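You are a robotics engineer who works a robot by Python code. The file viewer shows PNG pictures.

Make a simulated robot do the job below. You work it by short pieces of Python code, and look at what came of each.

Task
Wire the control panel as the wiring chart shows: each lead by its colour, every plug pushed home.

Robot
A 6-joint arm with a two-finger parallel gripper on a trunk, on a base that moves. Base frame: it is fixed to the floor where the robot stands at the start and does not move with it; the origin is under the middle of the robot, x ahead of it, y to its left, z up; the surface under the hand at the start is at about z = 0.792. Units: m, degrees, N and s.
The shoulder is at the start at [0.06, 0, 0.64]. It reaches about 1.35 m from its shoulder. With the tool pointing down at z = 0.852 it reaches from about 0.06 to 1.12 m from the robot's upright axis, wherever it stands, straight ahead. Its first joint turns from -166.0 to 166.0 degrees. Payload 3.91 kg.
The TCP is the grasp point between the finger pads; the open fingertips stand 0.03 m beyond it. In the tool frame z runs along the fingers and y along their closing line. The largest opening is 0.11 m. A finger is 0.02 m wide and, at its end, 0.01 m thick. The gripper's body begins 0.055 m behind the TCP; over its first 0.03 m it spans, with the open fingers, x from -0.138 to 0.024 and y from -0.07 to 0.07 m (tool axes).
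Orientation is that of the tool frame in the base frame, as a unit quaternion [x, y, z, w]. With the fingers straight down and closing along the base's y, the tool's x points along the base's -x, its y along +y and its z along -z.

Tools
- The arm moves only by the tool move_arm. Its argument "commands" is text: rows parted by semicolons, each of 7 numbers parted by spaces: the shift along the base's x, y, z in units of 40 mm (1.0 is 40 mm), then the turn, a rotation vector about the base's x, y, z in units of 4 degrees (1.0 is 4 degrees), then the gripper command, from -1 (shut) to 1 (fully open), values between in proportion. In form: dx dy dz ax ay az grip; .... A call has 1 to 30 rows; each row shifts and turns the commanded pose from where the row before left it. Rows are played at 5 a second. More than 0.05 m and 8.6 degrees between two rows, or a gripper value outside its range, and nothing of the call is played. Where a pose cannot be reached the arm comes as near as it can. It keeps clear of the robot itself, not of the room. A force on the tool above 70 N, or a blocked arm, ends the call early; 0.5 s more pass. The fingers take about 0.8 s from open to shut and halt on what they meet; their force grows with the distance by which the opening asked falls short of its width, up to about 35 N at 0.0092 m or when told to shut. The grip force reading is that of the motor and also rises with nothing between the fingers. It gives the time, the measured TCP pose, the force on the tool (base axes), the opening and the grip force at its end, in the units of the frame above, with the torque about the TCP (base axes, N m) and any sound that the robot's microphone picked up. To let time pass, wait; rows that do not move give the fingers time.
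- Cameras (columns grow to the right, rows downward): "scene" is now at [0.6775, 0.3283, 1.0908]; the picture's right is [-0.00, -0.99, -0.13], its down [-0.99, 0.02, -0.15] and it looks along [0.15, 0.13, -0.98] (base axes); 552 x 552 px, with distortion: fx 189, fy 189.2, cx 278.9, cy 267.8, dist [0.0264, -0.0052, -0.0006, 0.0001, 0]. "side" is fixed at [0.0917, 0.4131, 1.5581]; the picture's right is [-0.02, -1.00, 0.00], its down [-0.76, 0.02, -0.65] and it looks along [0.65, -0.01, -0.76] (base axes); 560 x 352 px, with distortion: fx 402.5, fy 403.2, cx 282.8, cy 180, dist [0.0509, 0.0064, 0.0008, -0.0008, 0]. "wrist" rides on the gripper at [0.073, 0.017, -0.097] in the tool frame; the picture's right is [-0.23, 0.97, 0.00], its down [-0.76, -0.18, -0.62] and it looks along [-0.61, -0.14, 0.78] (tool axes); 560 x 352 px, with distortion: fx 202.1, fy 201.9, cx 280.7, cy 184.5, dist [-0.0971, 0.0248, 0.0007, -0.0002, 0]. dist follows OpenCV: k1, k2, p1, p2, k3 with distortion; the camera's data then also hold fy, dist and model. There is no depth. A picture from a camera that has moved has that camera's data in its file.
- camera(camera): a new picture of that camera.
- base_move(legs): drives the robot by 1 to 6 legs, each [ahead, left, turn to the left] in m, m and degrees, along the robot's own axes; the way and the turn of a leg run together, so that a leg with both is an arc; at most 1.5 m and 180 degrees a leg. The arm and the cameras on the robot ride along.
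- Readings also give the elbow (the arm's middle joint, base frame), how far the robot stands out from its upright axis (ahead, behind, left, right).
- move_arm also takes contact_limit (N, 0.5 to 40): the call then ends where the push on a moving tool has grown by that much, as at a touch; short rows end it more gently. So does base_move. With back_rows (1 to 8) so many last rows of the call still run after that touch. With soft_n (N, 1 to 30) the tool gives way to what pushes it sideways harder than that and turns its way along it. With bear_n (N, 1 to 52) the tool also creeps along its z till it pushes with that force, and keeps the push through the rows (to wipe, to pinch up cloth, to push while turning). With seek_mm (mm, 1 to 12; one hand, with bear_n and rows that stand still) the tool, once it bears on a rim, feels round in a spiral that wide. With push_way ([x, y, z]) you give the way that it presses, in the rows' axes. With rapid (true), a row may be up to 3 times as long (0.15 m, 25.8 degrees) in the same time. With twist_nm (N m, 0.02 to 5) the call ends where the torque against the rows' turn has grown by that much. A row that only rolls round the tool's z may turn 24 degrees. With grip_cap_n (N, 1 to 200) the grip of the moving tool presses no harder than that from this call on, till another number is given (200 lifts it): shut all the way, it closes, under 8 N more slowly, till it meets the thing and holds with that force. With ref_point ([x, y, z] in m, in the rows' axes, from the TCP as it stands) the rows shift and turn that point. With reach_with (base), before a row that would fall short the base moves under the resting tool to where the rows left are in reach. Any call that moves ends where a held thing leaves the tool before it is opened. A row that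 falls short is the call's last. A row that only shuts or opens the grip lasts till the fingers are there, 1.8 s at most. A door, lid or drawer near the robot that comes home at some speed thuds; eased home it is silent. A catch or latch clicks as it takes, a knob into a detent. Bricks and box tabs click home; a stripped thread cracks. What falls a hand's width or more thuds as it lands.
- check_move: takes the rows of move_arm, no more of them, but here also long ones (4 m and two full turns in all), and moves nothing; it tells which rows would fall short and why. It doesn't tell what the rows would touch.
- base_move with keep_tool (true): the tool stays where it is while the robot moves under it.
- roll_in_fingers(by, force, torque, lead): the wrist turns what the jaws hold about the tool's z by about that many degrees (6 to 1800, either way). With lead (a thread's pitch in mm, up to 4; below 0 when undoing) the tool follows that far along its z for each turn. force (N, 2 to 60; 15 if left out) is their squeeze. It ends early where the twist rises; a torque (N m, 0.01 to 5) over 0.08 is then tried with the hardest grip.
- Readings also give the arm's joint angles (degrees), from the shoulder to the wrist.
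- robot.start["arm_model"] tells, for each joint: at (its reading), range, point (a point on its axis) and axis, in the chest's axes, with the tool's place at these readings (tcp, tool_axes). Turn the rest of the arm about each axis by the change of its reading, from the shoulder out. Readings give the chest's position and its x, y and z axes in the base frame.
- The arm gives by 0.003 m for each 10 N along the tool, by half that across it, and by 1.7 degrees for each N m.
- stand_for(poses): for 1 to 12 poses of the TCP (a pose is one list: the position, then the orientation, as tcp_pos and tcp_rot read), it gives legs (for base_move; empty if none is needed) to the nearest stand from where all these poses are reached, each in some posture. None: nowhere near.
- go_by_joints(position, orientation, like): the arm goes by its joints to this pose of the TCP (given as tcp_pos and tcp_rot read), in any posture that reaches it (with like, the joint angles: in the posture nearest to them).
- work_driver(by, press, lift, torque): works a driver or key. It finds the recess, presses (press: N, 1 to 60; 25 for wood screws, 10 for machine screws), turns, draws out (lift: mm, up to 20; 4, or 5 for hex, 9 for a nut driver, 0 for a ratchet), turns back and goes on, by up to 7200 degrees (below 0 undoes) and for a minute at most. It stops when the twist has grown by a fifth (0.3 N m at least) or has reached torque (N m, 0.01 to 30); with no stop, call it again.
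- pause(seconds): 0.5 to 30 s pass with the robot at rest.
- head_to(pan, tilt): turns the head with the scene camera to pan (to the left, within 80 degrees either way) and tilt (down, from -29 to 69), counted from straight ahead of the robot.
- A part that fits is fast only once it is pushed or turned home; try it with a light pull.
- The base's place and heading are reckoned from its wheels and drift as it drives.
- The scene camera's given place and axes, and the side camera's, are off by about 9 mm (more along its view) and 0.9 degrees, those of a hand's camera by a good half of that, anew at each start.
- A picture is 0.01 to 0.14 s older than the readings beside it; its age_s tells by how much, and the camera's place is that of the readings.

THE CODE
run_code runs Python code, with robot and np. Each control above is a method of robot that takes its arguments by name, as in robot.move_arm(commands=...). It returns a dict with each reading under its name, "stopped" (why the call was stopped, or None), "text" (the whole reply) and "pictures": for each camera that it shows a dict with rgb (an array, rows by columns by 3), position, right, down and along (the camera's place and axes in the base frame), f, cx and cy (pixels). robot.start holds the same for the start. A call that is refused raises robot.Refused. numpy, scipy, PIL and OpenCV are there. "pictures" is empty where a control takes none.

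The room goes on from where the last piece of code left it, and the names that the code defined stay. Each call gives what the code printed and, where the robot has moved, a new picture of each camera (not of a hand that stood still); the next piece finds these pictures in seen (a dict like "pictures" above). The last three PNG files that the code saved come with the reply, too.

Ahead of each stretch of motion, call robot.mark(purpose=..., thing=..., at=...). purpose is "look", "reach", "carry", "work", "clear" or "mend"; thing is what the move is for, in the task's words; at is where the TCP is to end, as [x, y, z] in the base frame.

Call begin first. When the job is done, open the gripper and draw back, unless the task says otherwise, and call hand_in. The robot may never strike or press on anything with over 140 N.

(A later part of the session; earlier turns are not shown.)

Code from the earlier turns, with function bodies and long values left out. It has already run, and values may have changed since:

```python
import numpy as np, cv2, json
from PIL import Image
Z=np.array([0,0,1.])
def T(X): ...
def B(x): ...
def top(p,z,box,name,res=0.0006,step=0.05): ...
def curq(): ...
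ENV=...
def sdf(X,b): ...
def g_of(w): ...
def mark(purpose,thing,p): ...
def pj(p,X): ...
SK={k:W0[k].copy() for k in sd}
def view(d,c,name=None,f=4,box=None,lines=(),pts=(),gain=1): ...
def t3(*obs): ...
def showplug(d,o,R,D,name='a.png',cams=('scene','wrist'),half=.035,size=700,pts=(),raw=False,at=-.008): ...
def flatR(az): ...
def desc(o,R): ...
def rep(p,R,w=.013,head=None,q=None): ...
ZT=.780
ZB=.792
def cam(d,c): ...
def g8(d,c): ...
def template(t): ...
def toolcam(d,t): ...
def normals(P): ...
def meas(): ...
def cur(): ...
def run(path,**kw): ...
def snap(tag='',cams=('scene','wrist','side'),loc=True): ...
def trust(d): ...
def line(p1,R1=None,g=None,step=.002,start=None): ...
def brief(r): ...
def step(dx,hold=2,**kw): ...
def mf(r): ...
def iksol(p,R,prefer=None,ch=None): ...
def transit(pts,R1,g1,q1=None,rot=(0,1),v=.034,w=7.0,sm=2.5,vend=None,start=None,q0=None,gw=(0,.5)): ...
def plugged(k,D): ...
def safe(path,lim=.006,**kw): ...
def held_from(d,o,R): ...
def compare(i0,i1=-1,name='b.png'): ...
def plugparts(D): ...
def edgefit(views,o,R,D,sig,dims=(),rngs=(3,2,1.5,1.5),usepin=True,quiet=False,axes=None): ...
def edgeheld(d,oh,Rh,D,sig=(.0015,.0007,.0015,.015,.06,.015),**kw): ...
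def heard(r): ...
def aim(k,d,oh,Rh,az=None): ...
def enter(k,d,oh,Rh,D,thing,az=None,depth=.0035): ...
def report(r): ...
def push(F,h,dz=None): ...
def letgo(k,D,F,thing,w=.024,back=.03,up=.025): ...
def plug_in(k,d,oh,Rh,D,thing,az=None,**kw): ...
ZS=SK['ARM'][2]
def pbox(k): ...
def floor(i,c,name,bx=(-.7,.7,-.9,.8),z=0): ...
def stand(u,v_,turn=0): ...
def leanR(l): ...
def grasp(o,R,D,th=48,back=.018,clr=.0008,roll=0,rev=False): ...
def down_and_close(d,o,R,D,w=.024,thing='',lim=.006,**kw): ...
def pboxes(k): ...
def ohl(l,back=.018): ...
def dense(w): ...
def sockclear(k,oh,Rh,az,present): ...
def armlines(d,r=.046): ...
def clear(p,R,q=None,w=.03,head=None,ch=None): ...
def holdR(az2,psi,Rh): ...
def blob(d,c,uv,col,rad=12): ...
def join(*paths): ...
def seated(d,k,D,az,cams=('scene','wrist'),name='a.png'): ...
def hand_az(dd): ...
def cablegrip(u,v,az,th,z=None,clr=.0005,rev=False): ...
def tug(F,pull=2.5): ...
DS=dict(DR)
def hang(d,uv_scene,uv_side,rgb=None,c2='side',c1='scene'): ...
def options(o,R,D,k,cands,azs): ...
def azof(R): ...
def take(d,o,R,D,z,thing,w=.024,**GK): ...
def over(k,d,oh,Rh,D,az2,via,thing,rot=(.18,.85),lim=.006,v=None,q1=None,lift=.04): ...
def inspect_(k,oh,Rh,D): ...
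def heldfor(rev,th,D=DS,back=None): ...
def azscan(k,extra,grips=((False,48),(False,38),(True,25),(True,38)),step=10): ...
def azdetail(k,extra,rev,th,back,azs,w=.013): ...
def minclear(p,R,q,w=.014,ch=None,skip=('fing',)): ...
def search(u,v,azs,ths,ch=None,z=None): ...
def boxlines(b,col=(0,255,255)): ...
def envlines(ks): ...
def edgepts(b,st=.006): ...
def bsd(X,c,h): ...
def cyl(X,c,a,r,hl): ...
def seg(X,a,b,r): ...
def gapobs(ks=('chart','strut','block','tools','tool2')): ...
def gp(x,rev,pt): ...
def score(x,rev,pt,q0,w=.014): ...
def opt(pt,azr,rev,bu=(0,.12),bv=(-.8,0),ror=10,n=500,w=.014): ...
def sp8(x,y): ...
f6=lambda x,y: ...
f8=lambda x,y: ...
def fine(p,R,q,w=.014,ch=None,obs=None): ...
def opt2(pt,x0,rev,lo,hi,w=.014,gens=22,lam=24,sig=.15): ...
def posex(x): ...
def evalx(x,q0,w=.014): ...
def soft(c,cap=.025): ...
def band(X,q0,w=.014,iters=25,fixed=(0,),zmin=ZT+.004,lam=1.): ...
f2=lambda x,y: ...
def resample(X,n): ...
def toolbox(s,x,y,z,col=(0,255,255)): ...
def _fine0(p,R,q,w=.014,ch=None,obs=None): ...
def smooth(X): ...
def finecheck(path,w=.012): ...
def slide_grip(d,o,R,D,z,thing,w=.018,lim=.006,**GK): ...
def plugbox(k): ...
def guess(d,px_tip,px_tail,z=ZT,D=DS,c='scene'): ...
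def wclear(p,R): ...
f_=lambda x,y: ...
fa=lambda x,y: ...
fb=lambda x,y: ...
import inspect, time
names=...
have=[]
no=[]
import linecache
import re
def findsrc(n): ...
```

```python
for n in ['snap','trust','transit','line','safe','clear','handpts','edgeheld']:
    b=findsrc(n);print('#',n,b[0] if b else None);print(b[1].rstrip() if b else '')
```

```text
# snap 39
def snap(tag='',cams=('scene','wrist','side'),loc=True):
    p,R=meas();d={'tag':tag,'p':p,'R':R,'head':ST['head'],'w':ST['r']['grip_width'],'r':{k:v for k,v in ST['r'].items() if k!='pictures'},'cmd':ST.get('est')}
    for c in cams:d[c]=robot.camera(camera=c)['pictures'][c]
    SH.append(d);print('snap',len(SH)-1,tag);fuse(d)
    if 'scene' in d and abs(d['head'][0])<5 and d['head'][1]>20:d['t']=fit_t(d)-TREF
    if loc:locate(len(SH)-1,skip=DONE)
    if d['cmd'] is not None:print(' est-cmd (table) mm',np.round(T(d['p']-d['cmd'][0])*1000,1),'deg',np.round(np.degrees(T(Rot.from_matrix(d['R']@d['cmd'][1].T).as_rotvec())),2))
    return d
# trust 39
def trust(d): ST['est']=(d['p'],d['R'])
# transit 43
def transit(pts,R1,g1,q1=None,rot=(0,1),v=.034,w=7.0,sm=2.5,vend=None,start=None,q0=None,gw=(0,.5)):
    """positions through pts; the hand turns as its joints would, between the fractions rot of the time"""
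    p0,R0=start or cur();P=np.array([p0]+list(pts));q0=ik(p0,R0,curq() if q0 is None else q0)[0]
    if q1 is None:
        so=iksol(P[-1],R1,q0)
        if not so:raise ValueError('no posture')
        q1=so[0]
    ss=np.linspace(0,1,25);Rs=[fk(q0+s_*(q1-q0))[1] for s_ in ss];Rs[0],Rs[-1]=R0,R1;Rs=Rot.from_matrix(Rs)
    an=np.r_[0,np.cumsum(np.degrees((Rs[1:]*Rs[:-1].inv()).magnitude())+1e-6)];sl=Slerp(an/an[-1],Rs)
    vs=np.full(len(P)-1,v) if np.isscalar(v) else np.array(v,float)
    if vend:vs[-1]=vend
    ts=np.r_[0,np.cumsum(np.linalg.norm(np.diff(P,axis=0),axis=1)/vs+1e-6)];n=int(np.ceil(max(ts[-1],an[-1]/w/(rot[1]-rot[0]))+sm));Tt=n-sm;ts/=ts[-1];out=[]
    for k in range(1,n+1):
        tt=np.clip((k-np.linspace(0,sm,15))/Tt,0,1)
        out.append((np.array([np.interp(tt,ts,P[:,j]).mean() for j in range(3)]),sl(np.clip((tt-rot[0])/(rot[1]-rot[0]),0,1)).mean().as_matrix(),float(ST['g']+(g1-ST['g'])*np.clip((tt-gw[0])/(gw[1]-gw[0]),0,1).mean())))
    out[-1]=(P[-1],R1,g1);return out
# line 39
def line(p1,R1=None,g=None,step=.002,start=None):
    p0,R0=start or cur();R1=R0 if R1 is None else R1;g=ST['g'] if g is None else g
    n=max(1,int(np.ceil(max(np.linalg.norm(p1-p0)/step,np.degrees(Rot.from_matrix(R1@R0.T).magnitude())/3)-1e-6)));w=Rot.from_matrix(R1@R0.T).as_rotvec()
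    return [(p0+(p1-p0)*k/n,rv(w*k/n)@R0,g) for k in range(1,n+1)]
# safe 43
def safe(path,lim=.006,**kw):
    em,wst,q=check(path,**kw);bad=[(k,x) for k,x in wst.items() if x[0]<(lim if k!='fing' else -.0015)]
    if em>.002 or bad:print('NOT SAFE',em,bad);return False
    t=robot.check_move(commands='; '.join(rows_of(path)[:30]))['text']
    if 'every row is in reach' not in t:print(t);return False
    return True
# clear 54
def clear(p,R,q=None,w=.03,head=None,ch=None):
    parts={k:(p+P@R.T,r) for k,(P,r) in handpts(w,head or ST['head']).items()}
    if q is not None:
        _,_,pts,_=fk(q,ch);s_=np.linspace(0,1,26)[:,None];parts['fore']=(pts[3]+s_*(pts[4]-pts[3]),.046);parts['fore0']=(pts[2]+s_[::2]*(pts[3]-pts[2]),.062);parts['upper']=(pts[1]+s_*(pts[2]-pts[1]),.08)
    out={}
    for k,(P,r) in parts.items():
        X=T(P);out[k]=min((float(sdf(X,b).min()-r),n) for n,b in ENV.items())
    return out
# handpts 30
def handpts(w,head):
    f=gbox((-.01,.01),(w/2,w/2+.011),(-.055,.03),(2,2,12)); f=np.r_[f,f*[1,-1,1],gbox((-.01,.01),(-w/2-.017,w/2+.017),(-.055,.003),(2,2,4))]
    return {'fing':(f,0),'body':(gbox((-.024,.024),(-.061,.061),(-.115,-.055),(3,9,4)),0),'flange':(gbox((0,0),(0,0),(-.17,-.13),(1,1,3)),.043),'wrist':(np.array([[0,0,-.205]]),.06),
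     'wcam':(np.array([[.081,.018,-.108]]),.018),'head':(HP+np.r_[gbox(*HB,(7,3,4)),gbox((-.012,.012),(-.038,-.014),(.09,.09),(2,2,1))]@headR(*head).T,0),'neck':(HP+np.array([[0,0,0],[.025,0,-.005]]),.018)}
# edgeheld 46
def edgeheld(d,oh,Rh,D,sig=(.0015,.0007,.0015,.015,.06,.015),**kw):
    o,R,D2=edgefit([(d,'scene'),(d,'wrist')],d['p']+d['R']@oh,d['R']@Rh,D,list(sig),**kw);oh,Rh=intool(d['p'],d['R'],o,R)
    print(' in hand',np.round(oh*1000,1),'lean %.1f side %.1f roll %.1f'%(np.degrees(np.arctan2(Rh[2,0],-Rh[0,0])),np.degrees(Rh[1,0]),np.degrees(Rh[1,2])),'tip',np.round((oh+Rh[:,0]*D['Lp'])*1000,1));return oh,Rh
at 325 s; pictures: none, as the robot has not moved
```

```python
for n in ['edgefit','guess','options','azscan','azdetail','sockclear']:
    b=findsrc(n);print('#',n,b[0] if b else None);print(b[1].rstrip() if b else '')
```

```text
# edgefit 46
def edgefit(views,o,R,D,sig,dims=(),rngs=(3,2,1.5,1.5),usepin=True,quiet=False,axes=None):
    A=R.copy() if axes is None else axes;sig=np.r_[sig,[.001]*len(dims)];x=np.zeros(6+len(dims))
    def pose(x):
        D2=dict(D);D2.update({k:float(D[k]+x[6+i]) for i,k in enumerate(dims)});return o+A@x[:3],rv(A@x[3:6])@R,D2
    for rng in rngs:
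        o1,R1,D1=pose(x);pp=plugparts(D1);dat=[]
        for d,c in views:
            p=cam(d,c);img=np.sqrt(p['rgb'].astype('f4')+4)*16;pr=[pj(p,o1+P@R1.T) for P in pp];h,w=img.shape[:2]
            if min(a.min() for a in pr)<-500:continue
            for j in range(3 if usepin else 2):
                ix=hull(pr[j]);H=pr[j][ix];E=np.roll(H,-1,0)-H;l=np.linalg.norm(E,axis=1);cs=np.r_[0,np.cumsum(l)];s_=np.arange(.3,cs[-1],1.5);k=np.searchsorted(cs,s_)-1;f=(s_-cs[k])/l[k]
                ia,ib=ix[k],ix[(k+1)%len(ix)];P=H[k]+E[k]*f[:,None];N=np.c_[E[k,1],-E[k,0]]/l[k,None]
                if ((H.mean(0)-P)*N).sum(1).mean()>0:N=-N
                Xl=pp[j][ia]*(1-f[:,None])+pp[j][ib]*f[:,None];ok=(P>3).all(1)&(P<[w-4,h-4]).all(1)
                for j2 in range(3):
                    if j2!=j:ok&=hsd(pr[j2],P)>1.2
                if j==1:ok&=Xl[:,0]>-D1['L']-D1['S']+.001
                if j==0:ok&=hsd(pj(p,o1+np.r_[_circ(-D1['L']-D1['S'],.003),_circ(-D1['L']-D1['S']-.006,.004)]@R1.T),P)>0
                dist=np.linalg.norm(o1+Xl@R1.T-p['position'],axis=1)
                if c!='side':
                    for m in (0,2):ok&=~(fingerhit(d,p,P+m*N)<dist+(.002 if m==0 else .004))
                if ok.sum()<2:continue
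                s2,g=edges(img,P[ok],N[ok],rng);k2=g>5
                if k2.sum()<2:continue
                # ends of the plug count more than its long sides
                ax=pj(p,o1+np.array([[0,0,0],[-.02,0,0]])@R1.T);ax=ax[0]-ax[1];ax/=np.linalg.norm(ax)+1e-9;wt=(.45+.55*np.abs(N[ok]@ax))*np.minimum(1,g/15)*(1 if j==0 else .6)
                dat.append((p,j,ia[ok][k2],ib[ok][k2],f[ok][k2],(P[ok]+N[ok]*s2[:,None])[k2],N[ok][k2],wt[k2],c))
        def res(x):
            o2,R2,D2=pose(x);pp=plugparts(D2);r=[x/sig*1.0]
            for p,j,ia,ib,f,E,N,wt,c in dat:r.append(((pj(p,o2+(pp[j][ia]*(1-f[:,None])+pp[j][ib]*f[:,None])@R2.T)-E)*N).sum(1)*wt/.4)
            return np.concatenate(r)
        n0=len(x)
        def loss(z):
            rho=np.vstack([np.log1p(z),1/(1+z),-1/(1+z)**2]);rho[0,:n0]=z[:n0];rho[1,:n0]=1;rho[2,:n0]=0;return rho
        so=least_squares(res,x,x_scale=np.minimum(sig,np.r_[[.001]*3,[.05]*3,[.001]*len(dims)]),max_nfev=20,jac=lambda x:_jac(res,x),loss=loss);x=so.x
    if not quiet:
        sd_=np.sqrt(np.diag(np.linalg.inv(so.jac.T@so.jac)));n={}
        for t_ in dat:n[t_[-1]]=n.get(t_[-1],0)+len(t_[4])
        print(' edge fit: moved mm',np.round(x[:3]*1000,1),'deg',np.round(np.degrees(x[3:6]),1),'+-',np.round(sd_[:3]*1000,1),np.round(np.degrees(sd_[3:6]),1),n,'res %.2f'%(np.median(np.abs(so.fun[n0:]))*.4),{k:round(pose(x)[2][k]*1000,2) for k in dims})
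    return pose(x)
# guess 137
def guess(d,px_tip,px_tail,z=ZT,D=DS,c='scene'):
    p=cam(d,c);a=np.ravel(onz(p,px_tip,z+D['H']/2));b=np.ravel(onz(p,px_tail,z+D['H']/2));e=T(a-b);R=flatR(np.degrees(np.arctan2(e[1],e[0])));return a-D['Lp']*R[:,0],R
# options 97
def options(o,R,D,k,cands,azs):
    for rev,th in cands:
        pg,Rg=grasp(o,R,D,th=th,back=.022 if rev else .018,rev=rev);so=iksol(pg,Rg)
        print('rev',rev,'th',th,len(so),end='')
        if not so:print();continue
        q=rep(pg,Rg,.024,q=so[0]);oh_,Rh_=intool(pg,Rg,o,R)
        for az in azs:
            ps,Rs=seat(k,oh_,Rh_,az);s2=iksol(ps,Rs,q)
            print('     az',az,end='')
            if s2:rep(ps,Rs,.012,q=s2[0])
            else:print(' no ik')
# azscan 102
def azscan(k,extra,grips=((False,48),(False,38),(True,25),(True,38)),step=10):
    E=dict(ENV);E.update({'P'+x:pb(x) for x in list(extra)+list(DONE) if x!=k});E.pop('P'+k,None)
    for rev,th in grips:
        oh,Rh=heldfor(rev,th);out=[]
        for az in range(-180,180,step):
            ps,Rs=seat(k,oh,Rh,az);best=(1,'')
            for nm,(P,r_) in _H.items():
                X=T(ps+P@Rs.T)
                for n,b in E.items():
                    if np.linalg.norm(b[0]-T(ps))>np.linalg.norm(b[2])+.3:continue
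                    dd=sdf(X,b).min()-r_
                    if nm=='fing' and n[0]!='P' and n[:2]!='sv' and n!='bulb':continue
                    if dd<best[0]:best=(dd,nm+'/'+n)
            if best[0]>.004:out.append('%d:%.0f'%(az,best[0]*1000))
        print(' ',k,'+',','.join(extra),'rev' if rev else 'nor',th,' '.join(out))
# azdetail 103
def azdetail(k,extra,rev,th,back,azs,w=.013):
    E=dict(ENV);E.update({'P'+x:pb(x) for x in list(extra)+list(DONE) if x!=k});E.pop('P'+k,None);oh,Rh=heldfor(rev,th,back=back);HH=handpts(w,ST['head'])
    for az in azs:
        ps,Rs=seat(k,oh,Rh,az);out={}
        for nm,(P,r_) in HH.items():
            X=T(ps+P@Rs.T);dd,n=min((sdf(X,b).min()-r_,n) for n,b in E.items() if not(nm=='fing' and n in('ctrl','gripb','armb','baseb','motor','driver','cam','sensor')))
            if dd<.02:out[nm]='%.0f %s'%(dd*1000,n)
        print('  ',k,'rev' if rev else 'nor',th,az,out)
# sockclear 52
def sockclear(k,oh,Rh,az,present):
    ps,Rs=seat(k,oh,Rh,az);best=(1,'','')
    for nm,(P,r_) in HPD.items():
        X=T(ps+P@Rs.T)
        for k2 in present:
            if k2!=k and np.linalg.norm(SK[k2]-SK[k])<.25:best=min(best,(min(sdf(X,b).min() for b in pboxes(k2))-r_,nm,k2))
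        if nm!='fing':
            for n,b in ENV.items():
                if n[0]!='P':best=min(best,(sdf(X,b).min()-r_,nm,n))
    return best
at 325 s; pictures: none, as the robot has not moved
```

```python
d=snap('resume')
view(d,'scene','a.png',f=2.4)
view(d,'side','b.png',f=2.6)
view(d,'wrist','c.png',f=2.2)
print(T(cur()[0]),curq())
```

```text
snap 77 resume
 t [-0.77 -1.65  1.09 -0.18] n 198 res 0.36
 rings 3 + 6 bad 0 shift [-0.2  0.1 -0.1  0.1  0.9 -1.2] res 0.4
 est-cmd (table) mm [-0.3 -0.6  0.4] deg [-0.09 -0.28  0.08]
[0.4998 0.417  0.8896] [-69.1  -2.2 119.7 -59.1  54.8 -81.5]
at 325 s; pictures: a.png, b.png, c.png
```

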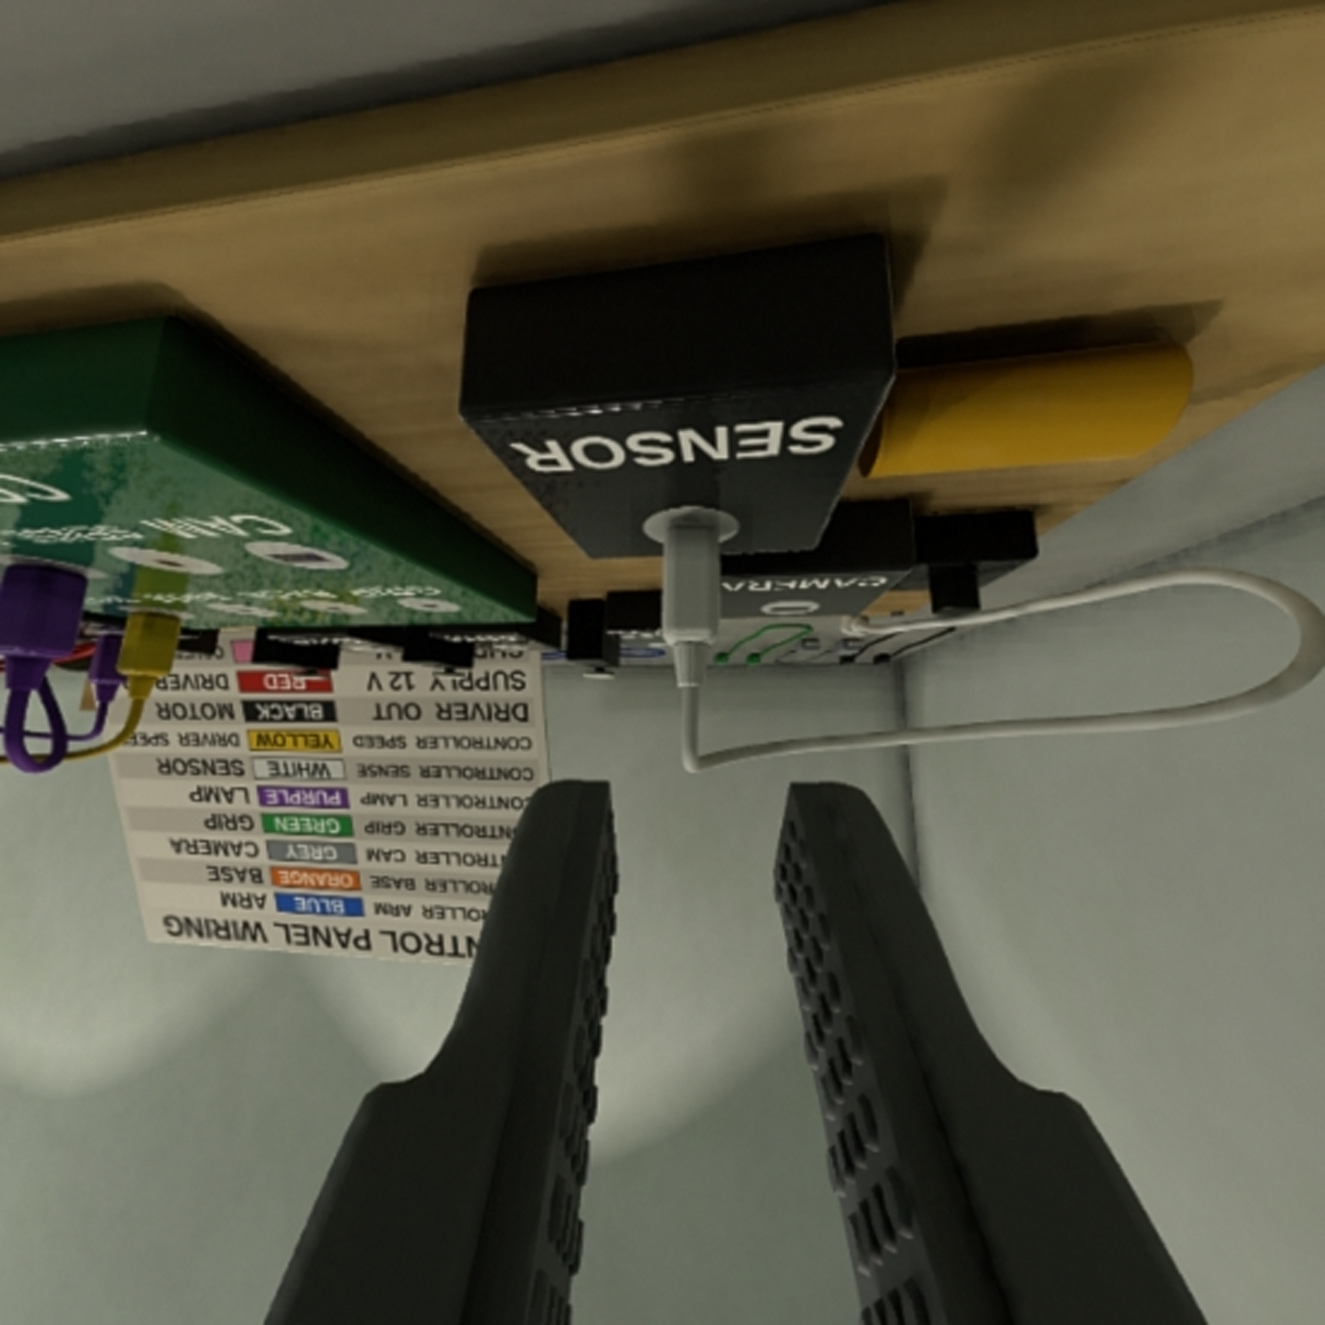

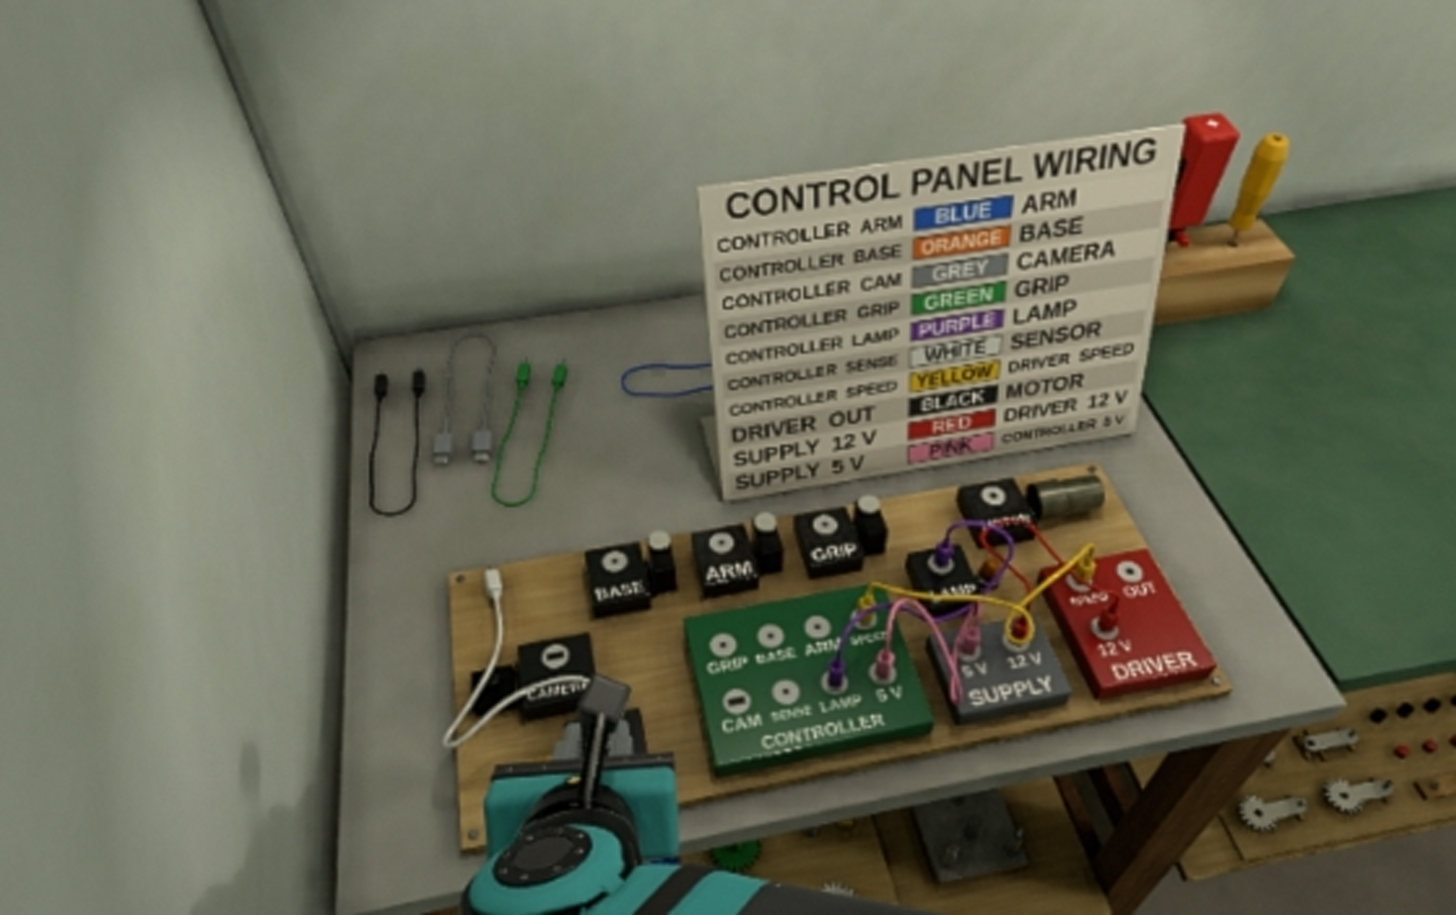

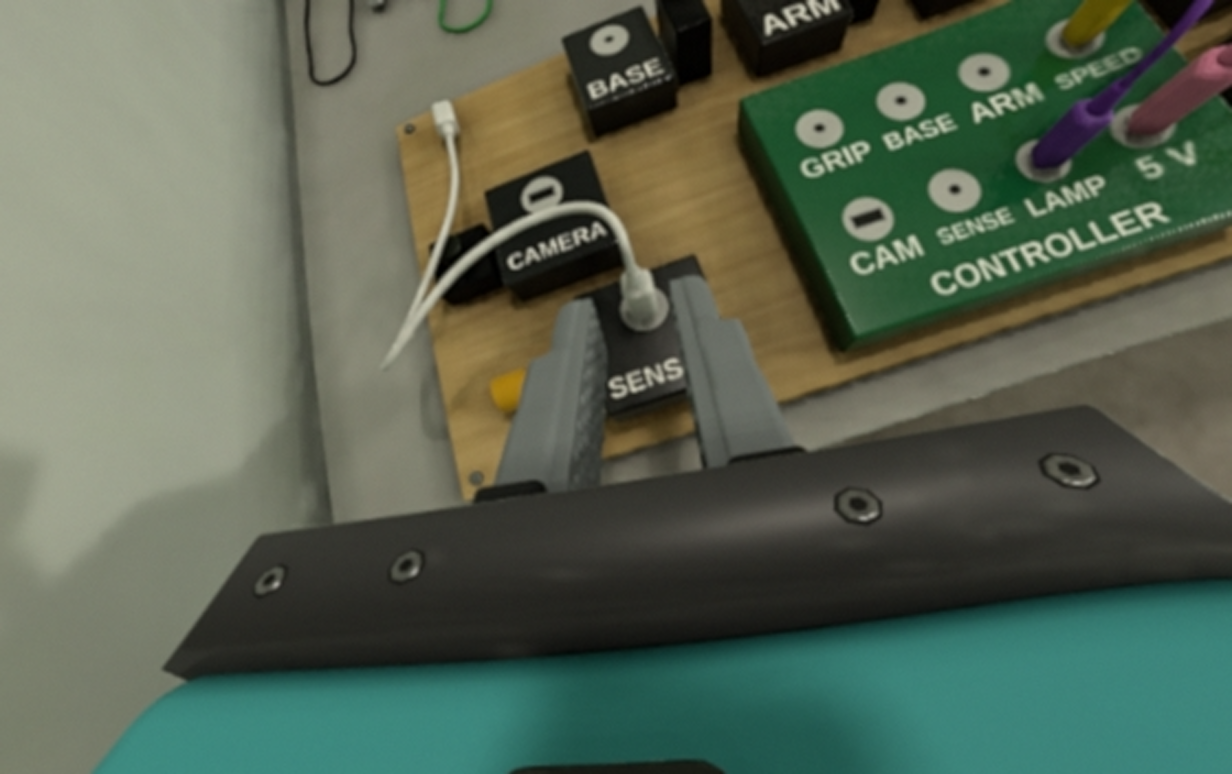

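```python
for k,b in ENV.items():
    print(k,np.round(b[0],3),np.round(b[2],3),end=' ; ')
print()
E0=dict(ENV);ENV['PGRIP']=plugbox('GRIP')
def surf(u,v):
    for k in ('ctrl','cam','sensor','armb','baseb','gripb'):
        if sdf(np.array([[u,v,ZS-.003]]),ENV[k])[0]<0:return ZS
    return ZB if sdf(np.array([[u,v,ZB-.003]]),ENV['board'])[0]<0 else ZT
def gripscore(u,v,az,rev,th,w=.022):
    z=surf(u,v);a=np.array([np.cos(np.radians(az)),np.sin(np.radians(az))])
    if any(surf(*(np.array([u,v])+s*a))!=z for s in (.008,-.025)):return None
    pg,Rg=grasp(B([u,v,z+.0057]),flatR(az),DS,th=th,back=.022 if rev else .019,rev=rev);c=clear(pg,Rg,None,w);f=c.pop('fing');m=min(c,key=lambda k:c[k][0])
    return (c[m][0] if f[0]>-.001 else -.05),m,c[m][1]
t0=time.time()
for (u,v) in [(.655,.34),(.655,.37),(.66,.40),(.63,.37),(.60,.37),(.57,.37),(.58,.30),(.60,.29),(.56,.29),(.78,.33),(.80,.35),(.82,.36)]:
    print((u,v),'%.2f'%np.linalg.norm(np.array([u,v])-T(SK['GRIP'])[:2]))
    for rev,th in ((False,48),(True,25)):
        out=[]
        for az in range(0,181,15):
            s=gripscore(u,v,az,rev,th)
            if s and s[0]>.003:out.append('%d:%.0f'%(az,s[0]*1000))
        print('    ',rev,th,' '.join(out))
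del ENV['PGRIP'];print(time.time()-t0)
```

```text
table [0.78  0.216 0.764] [0.31  0.403 0.016] ; board [0.618 0.215 0.786] [0.128 0.312 0.006] ; wallL [0.25  0.812 1.25 ] [1.25  0.188 1.25 ] ; wallB [ 1.293 -0.5    1.25 ] [0.207 1.5   1.25 ] ; chart [0.828 0.059 0.926] [0.003 0.21  0.151] ; chartfoot [0.836 0.06  0.782] [0.056 0.211 0.002] ; strut [0.859 0.06  0.89 ] [0.03  0.126 0.11 ] ; ctrl [0.576 0.243 0.803] [0.067 0.086 0.011] ; supply [0.548 0.089 0.803] [0.037 0.048 0.011] ; driver [ 0.569 -0.032  0.803] [0.059 0.05  0.011] ; lamp [0.638 0.101 0.803] [0.03  0.024 0.011] ; bulb [0.638 0.064 0.81 ] [0.011 0.01  0.018] ; motor [0.7   0.029 0.803] [0.03  0.027 0.011] ; mot2 [ 0.698 -0.04   0.808] [0.016 0.04  0.016] ; gripb [0.7   0.188 0.803] [0.029 0.024 0.011] ; armb [0.7   0.283 0.803] [0.029 0.024 0.011] ; baseb [0.7   0.378 0.803] [0.029 0.024 0.011] ; sv1 [0.702 0.147 0.814] [0.022 0.011 0.022] ; sv2 [0.702 0.243 0.814] [0.022 0.011 0.022] ; sv3 [0.702 0.339 0.814] [0.022 0.011 0.022] ; cam [0.616 0.438 0.803] [0.03  0.029 0.011] ; cam2 [0.615 0.492 0.804] [0.017 0.018 0.012] ; sensor [0.54  0.408 0.803] [0.029 0.028 0.011] ; sens2 [0.536 0.468 0.803] [0.01  0.028 0.011] ; table2 [ 0.795 -0.695  0.75 ] [0.295 0.505 0.03 ] ; block [ 0.962 -0.29   0.812] [0.035 0.095 0.036] ; tools [ 0.962 -0.25   0.948] [0.022 0.021 0.054] ; Pd12V [ 0.56  -0.007  0.834] [0.008 0.008 0.02 ] ; Ps12V [0.564 0.069 0.834] [0.008 0.008 0.02 ] ; tool2 [ 0.962 -0.327  0.915] [0.015 0.015 0.065] ; Ps5V [0.564 0.111 0.834] [0.008 0.008 0.02 ] ; Pc5V [0.557 0.185 0.834] [0.008 0.008 0.02 ] ; PLAMP [0.65  0.103 0.834] [0.008 0.008 0.02 ] ; PcLAMP [0.557 0.225 0.834] [0.008 0.008 0.02 ] ; bar [ 0.939 -0.25   0.887] [0.011 0.007 0.009] ; nose [ 0.963 -0.25   0.872] [0.015 0.015 0.023] ; PdSPEED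 [ 0.608 -0.007  0.834] [0.008 0.008 0.02 ] ; PcSPEED [0.609 0.185 0.834] [0.008 0.008 0.02 ] ; PSENSOR [0.55  0.409 0.834] [0.008 0.008 0.02 ] ; 
(0.655, 0.34) 0.16
     False 48 
     True 25 
(0.655, 0.37) 0.19
     False 48 
     True 25 15:11 30:11 45:6
(0.66, 0.4) 0.22
     False 48 
     True 25 
(0.63, 0.37) 0.20
     False 48 15:3
     True 25 0:8 15:10 30:11 45:5 60:3 90:10 150:4 165:5 180:11
(0.6, 0.37) 0.21
     False 48 
     True 25 0:16 30:11 45:11 105:8 120:10 135:6
(0.57, 0.37) 0.23
     False 48 
     True 25 60:11 120:11 135:10
(0.58, 0.3) 0.17
     False 48 0:51 15:36 30:21 45:7 60:8 75:7 105:9 120:10 165:5 180:17
     True 25 0:46 15:38 30:32 45:19 135:12 150:10 165:11 180:12
(0.6, 0.29) 0.15
     False 48 0:35 15:25 30:7 45:7 60:7
     True 25 0:36 15:32 30:25 120:8 135:12 150:9 165:10 180:11
(0.56, 0.29) 0.18
     False 48 0:62 15:52 30:35 45:13 135:4 180:7
     True 25 0:54 15:46 30:38 45:32 60:12 75:5 150:13 165:15 180:12
(0.78, 0.33) 0.16
     False 48 165:6 180:21
     True 25 
(0.8, 0.35) 0.18
     False 48 150:10 165:22 180:22
     True 25 165:9 180:24
(0.82, 0.36) 0.20
     False 48 135:10 150:22 165:22 180:20
     True 25 150:9 165:29 180:33
2.879354476928711
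at 325 s; pictures: none, as the robot has not moved
```

```python
for th in (50,52,55):azdetail('GRIP',[],False,th,.021,[-105,-97,-90,-83,90])
sd=cam(d,'side')
top(sd,ZT+.005,(.78,1.06,.28,.62),'a.png',res=.0004,step=.02)
o=B([.993,.401,ZT+.0057]);R=flatR(-10)
for th in (52,54):
    pg,Rg=grasp(o,R,DS,th=th,back=.021);so=iksol(pg,Rg);print([np.round(q) for q in so]);rep(pg,Rg,.024,q=so[0])
print(robot.start['arm_model'] if False else [j.get('range') for j in robot.start['arm_model']['joints']] if 'joints' in robot.start['arm_model'] else robot.start['arm_model'])
```

```text
GRIP nor 50 -105 {'fing': '4 sv1', 'head': '-3 PLAMP'}
   GRIP nor 50 -97 {'fing': '6 sv1', 'head': '4 PLAMP'}
   GRIP nor 50 -90 {'fing': '7 sv1', 'head': '17 lamp'}
   GRIP nor 50 -83 {'fing': '6 sv1'}
   GRIP nor 50 90 {'fing': '14 sv2', 'head': '6 sv3'}
   GRIP nor 52 -105 {'fing': '5 sv1', 'head': '-1 PLAMP'}
   GRIP nor 52 -97 {'fing': '6 sv1', 'head': '4 PLAMP'}
   GRIP nor 52 -90 {'fing': '8 sv1', 'head': '17 PLAMP'}
   GRIP nor 52 -83 {'fing': '6 sv1'}
   GRIP nor 52 90 {'fing': '15 sv2', 'head': '11 sv3'}
   GRIP nor 55 -105 {'fing': '6 sv1', 'head': '1 PLAMP'}
   GRIP nor 55 -97 {'fing': '8 sv1', 'head': '6 PLAMP'}
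   GRIP nor 55 -90 {'fing': '9 sv1', 'head': '17 PLAMP'}
   GRIP nor 55 -83 {'fing': '8 sv1'}
   GRIP nor 55 90 {'fing': '17 sv2', 'head': '16 sv3'}
[array([-42.,  31.,  84., -59.,  37.,  82.]), array([-42.,  31.,  84., 121., -37., -98.])]
 q [-42.  31.  84. -59.  37.  82.] err 0.0000 {'fing': '1 table', 'body': '42 table', 'wcam': '12 table'}
[array([-43.,  31.,  85., -64.,  37.,  86.]), array([-43.,  31.,  85., 116., -37., -94.])]
 q [-43.  31.  85. -64.  37.  86.] err 0.0000 {'fing': '1 table', 'body': '39 table', 'flange': '60 table', 'wcam': '6 table'}
{'at': [-32.73, -1.28, 0.0, 92.83, -0.05, 88.37, 32.74], 'range': [[-164.0, 164.0], [-84.0, 118.0], [0.0, 0.0], [2.0, 147.0], [-164.0, 164.0], [-115.0, 115.0], [-172.0, 172.0]], 'point': [[-0.0013, -0.0005, -0.1493], [-0.0017, -0.0007, 0.0007], [-0.0055, -0.003, 0.1785], [0.0245, 0.0165, 0.5945], [0.1727, 0.1118, 0.6364], [0.4856, 0.3129, 0.6274], [0.4859, 0.313, 0.5574]], 'axis': [[0.0026, 0.0011, -1.0], [-0.5407, 0.8412, -0.0005], [0.0, 0.0, 0.0], [-0.5407, 0.8412, -0.0005], [0.841, 0.5405, -0.0242], [-0.5407, 0.8412, -0.0014], [0.0043, 0.0011, -1.0]], 'slides': [False, False, False, False, False, False, False], 'tcp': [0.4865, 0.3131, 0.4224], 'tool_axes': [[-1.0, 0.0001, -0.0043], [0.0001, 1.0, 0.0011], [0.0043, 0.0011, -1.0]]}
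at 325 s; pictures: a.png
```

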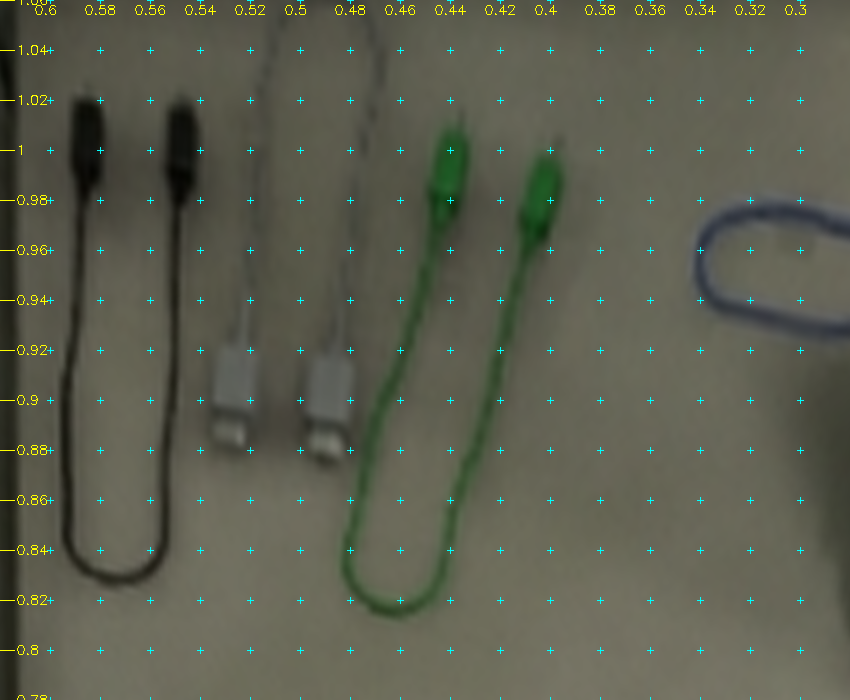

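```python
GK=dict(th=52,back=.021)
o=B([.995,.401,ZT+.0057]);R=flatR(-13)
pg,Rg=grasp(o,R,DS,**GK);ph=pg+.035*Z-.012*R[:,0]
trust(d);p0,R0=cur()
path=transit([B([.53,.42,.97]),B([.68,.43,1.02]),B([.87,.43,.95]),ph+.02*Z-.01*R[:,0],ph],Rg,g_of(.024),rot=(.1,.75),v=[.028,.034,.034,.03,.015],w=8)
if safe(path,.012):
    mark('reach','first green plug',ph);r=run(path+[path[-1]]);d=snap('above green')
    o,R,_=edgefit([(d,'scene'),(d,'wrist')],o,R,DS,[.004,.004,.0004,.02,.02,.1],rngs=(6,4,3,2,1.5));desc(o,R);showplug(d,o,R,DS,size=450,raw=True)
```

```text
38 rows; ikerr 0.0000 q end [-43.  30.  82. -57.  42.  80.] max dq [1. 1. 2. 1. 1. 8.] | J5 [42. 58.]
  clear: {'fing': '28 PSENSOR@0', 'wcam': '47 table@37'}
t 333.8 tcpT [0.9466 0.4129 0.8416] F(T) [ 1.  -1.2  0.5] tq [0.03, -0.03, 0.02] w 0.0234 gf 0.0 stop: None
snap 78 above green
 t [ 0.58  1.33  0.97 -0.35] n 179 res 0.25
 no rings
 est-cmd (table) mm [-0.3  0.6 -0.5] deg [-0.12 -0.02 -0.26]
 edge fit: moved mm [-3.2 -1.  -0.3] deg [ 2.   0.5 -3. ] +- [0.1 0.1 0.2] [0.9 0.7 0.3] {'scene': 125, 'wrist': 41} res 0.18 {}
 plug front [0.9917 0.4008 0.7854] az -16.0 pitch -0.6 roll 2.0
at 334 s; pictures: scene, wrist, side, a.png
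```

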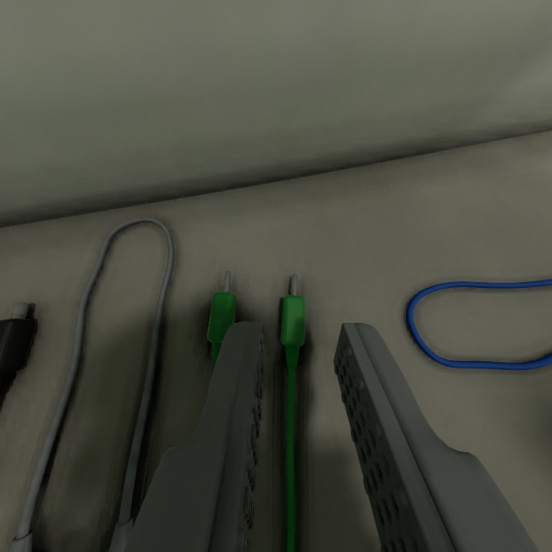

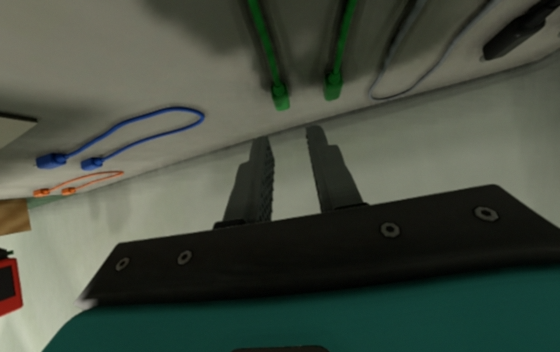

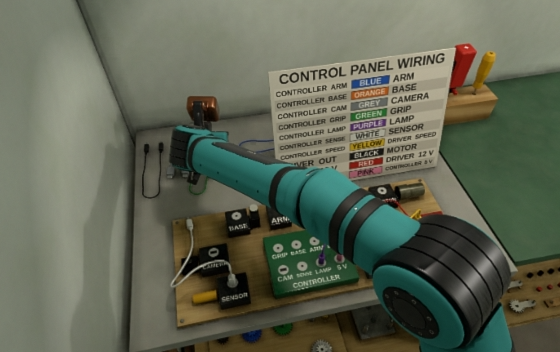

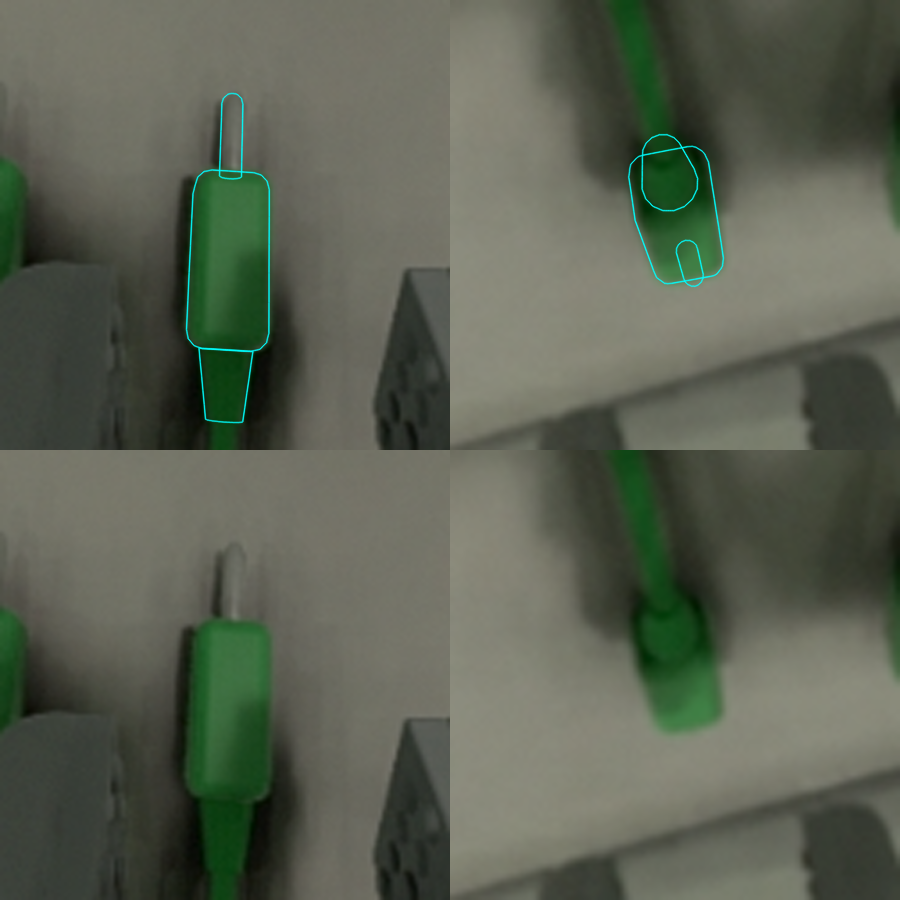

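```python
x=take(d,o,R,DS,ZT,'first green plug',w=.024,**GK)
if x: d,oh,Rh=x
```

```text
5 rows; ikerr 0.0000 q end [-44.  32.  82. -60.  43.  86.] max dq [0. 1. 0. 1. 1. 2.] | J5 [42. 43.]
  clear: {'fing': '1 table@4', 'body': '42 table@4', 'wcam': '12 table@4'}
t 335.7 tcpT [0.9546 0.4114 0.8079] F(T) [-0.1  0.4 -0.4] tq [0.01, 0.01, 0.02] w 0.0111 gf 35.2 stop: None
    mean force: [-0.09, 0.12, 0.19]
snap 79 first green plug closed
 t [ 0.53  1.32  0.94 -0.16] n 197 res 0.29
 no rings
 est-cmd (table) mm [-0.8 -0.6  0.9] deg [0.26 0.07 0.11]
 held [-6.6  0.  44.6] lean 51.9
 edge fit: moved mm [-0.1 -0.7 -0.2] deg [ 0.2  0.4 -0.7] +- [0.1 0.1 0.2] [0.5 0.7 0.2] {'scene': 174, 'wrist': 15} res 0.23 {}
 in hand [-6.4 -0.7 44.6] lean 52.2 side -0.7 roll -0.2 tip [-15.   -0.8  55.6]
at 336 s; pictures: scene, wrist, side, a.png
```

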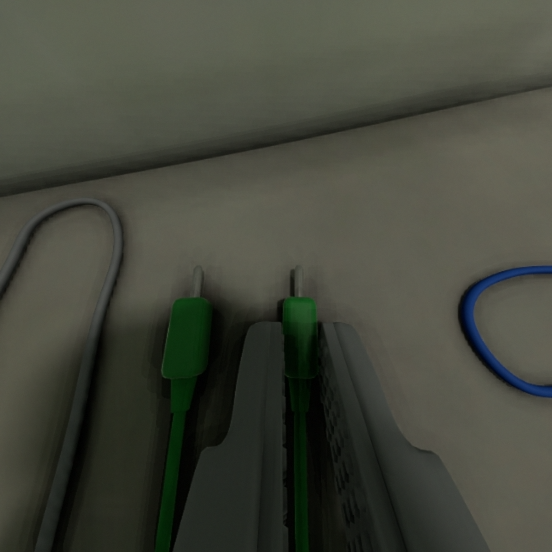

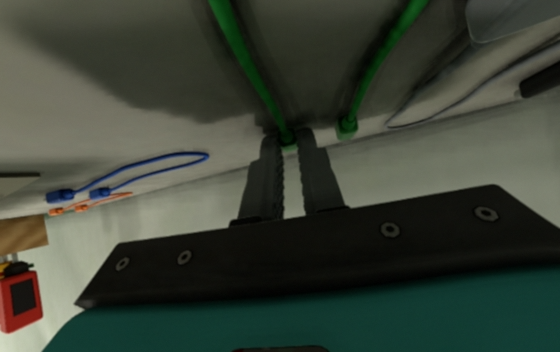

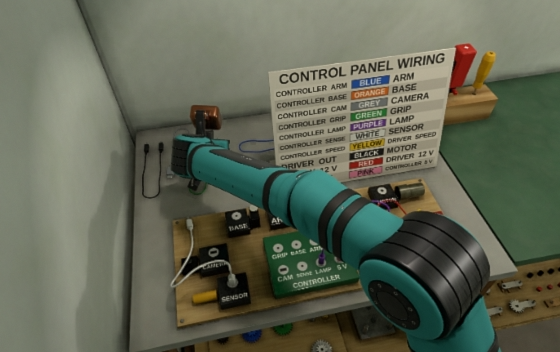

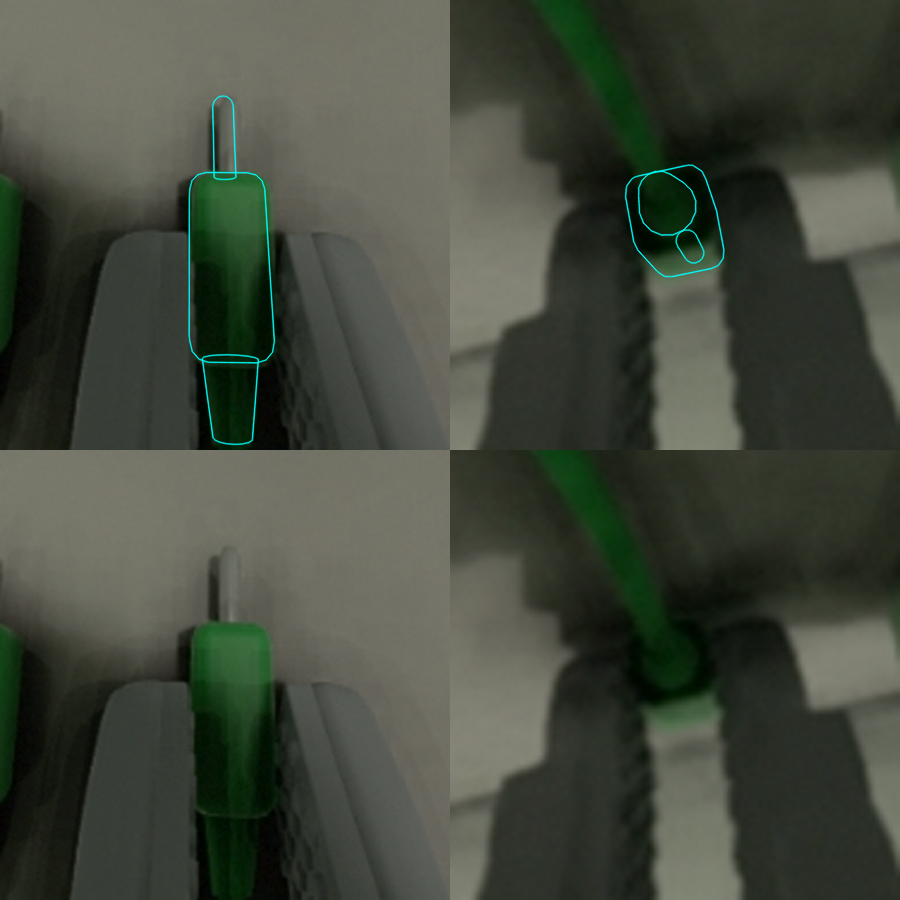

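```python
trust(d);p0,R0=cur()
Rd=holdR(-90,35,Rh);pe=B([.583,.255,1.19]);so=iksol(pe,Rd);print([np.round(q) for q in so])
path=transit([p0+.04*Z,B([.95,.40,1.02]),B([.92,.40,1.19]),B([.84,.385,1.22]),B([.71,.315,1.215]),B([.62,.27,1.20]),pe],Rd,-1,rot=(.3,.9),v=[.014,.028,.028,.025,.025,.02,.01],w=8,sm=3)
if safe(path,.011):
    mark('carry','green lead',pe);r=run(path+[path[-1]]*2);d=snap('green hang')
    view(d,'side','a.png',f=4,box=(170,40,400,300))
```

```text
[array([-37.,   1.,  77.,   3., 101., 116.])]
37 rows; ikerr 0.0000 q end [-37.   1.  77.   3. 101. 116.] max dq [1. 2. 6. 4. 5. 4.] | J5 [ 43. 102.]
  clear: {'fing': '4 table@0', 'body': '46 table@0', 'wcam': '16 table@0'}
t 344.6 tcpT [0.5842 0.2565 1.1903] F(T) [ 0.5 -1.1 -0.2] tq [0.01, 0.04, -0.01] w 0.0111 gf 34.8 stop: None
    mean force: [0.2, 0.03, -0.16]
snap 80 green hang
 t [ 1.42 -0.26  1.64 -0.19] n 198 res 0.10
 rings 9 + 6 bad 0 shift [-0.2 -0.5  0.5  0.4  1.  -0.8] res 0.7
 est-cmd (table) mm [1.1 0.7 0.9] deg [-0.15  0.02 -0.02]
at 345 s; pictures: scene, wrist, side, a.png
```

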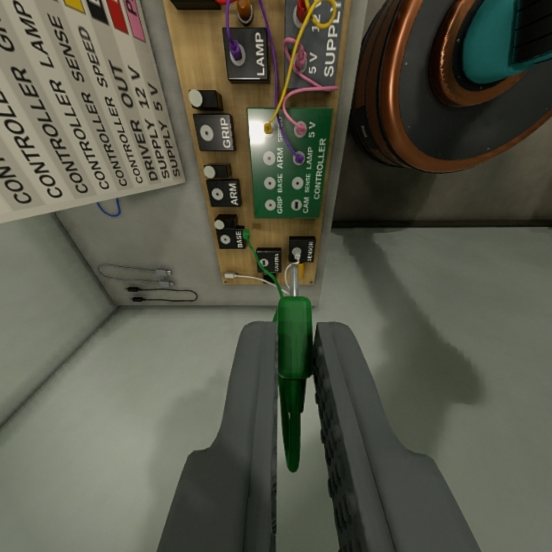

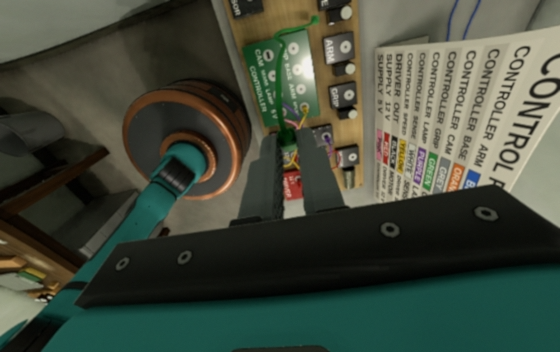

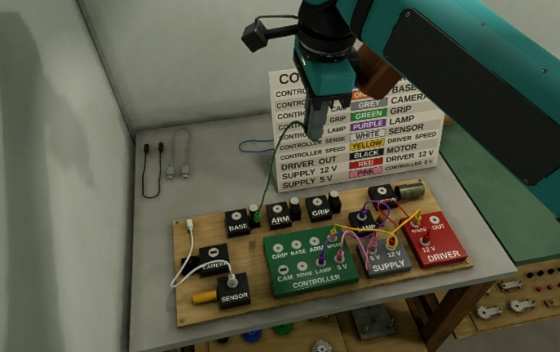

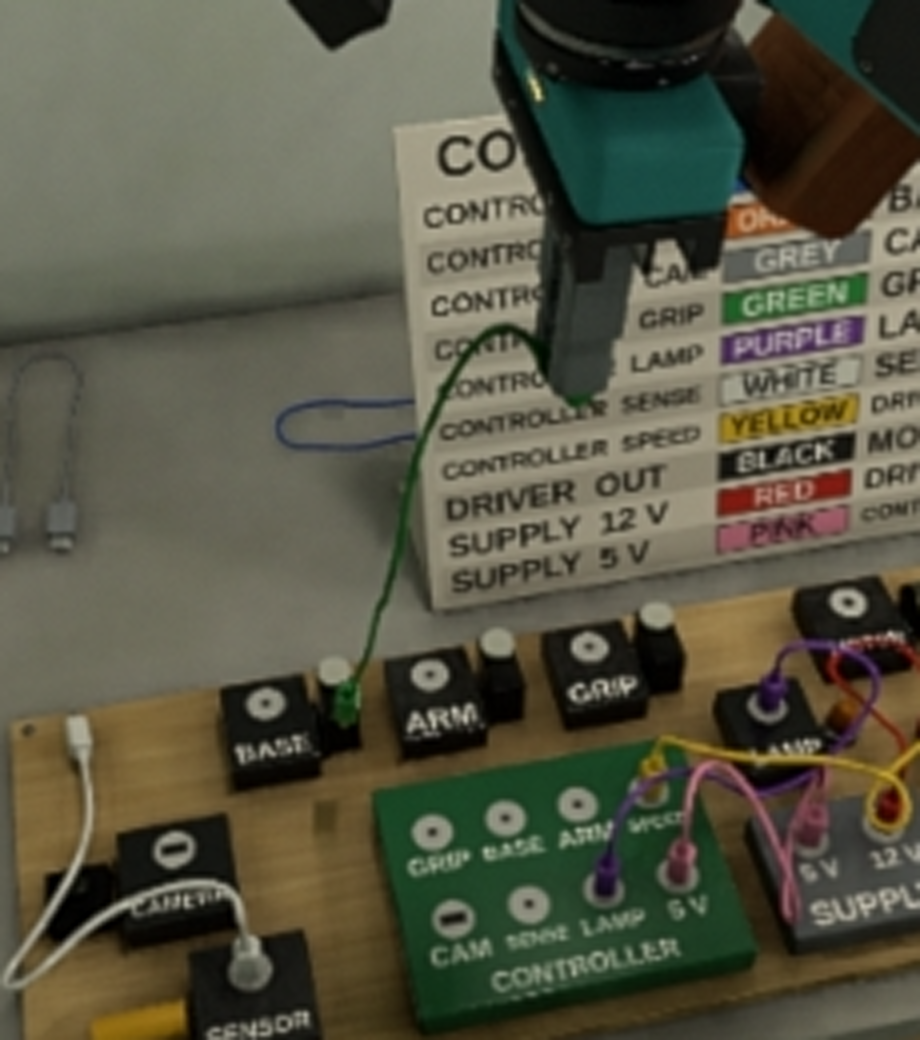

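```python
def findcol(d,c,X0,chan,rad=25):
    """end of a coloured hanging lead: thickest coloured spot near X0"""
    p=cam(d,c);img=p['rgb'].astype('f4');m=np.clip(img@np.array(chan,'f4')/(img.sum(2)+30),0,1);m=cv2.GaussianBlur(m,(0,0),1.6)
    uv=pj(p,X0)[0];yy,xx=np.mgrid[:m.shape[0],:m.shape[1]];m=m*(np.hypot(xx-uv[0],yy-uv[1])<rad);i=np.unravel_index(m.argmax(),m.shape);return np.array([i[1],i[0]],float)
print(t3((cam(d,'scene'),(246.5,234)),(cam(d,'side'),(256.2,216))))
ims=[]
for i in range(3):
    d=snap('green hang %d'%i,loc=True)
    ims.append(np.hstack([view(d,'scene',None,5,(215,170,315,270),gain=1.3),view(d,'side',None,5,(220,180,320,280),gain=1.3)]))
Image.fromarray(np.vstack(ims)).save('a.png')
```

```text
(array([0.6497, 0.3399, 0.8814]), [array([-0.5,  0.6]), array([0.5, 0.4])])
snap 81 green hang 0
 t [ 1.42 -0.26  1.64 -0.19] n 198 res 0.10
 rings 9 + 4 bad 0 shift [-0.3 -0.4  0.5  0.2  0.8 -1. ] res 0.5
 est-cmd (table) mm [1.  0.8 0.9] deg [-0.16  0.01 -0.02]
snap 82 green hang 1
 t [ 1.42 -0.26  1.64 -0.19] n 198 res 0.09
 rings 9 + 5 bad 0 shift [-0.2 -0.5  0.5  0.3  1.  -0.9] res 0.7
 est-cmd (table) mm [1.1 0.7 0.9] deg [-0.16  0.01 -0.02]
snap 83 green hang 2
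 t [ 1.42 -0.26  1.64 -0.19] n 198 res 0.09
 rings 9 + 5 bad 0 shift [-0.3 -0.5  0.5  0.2  1.  -0.9] res 0.6
 est-cmd (table) mm [1.1 0.8 0.9] deg [-0.16  0.01 -0.02]
at 349 s; pictures: a.png
```

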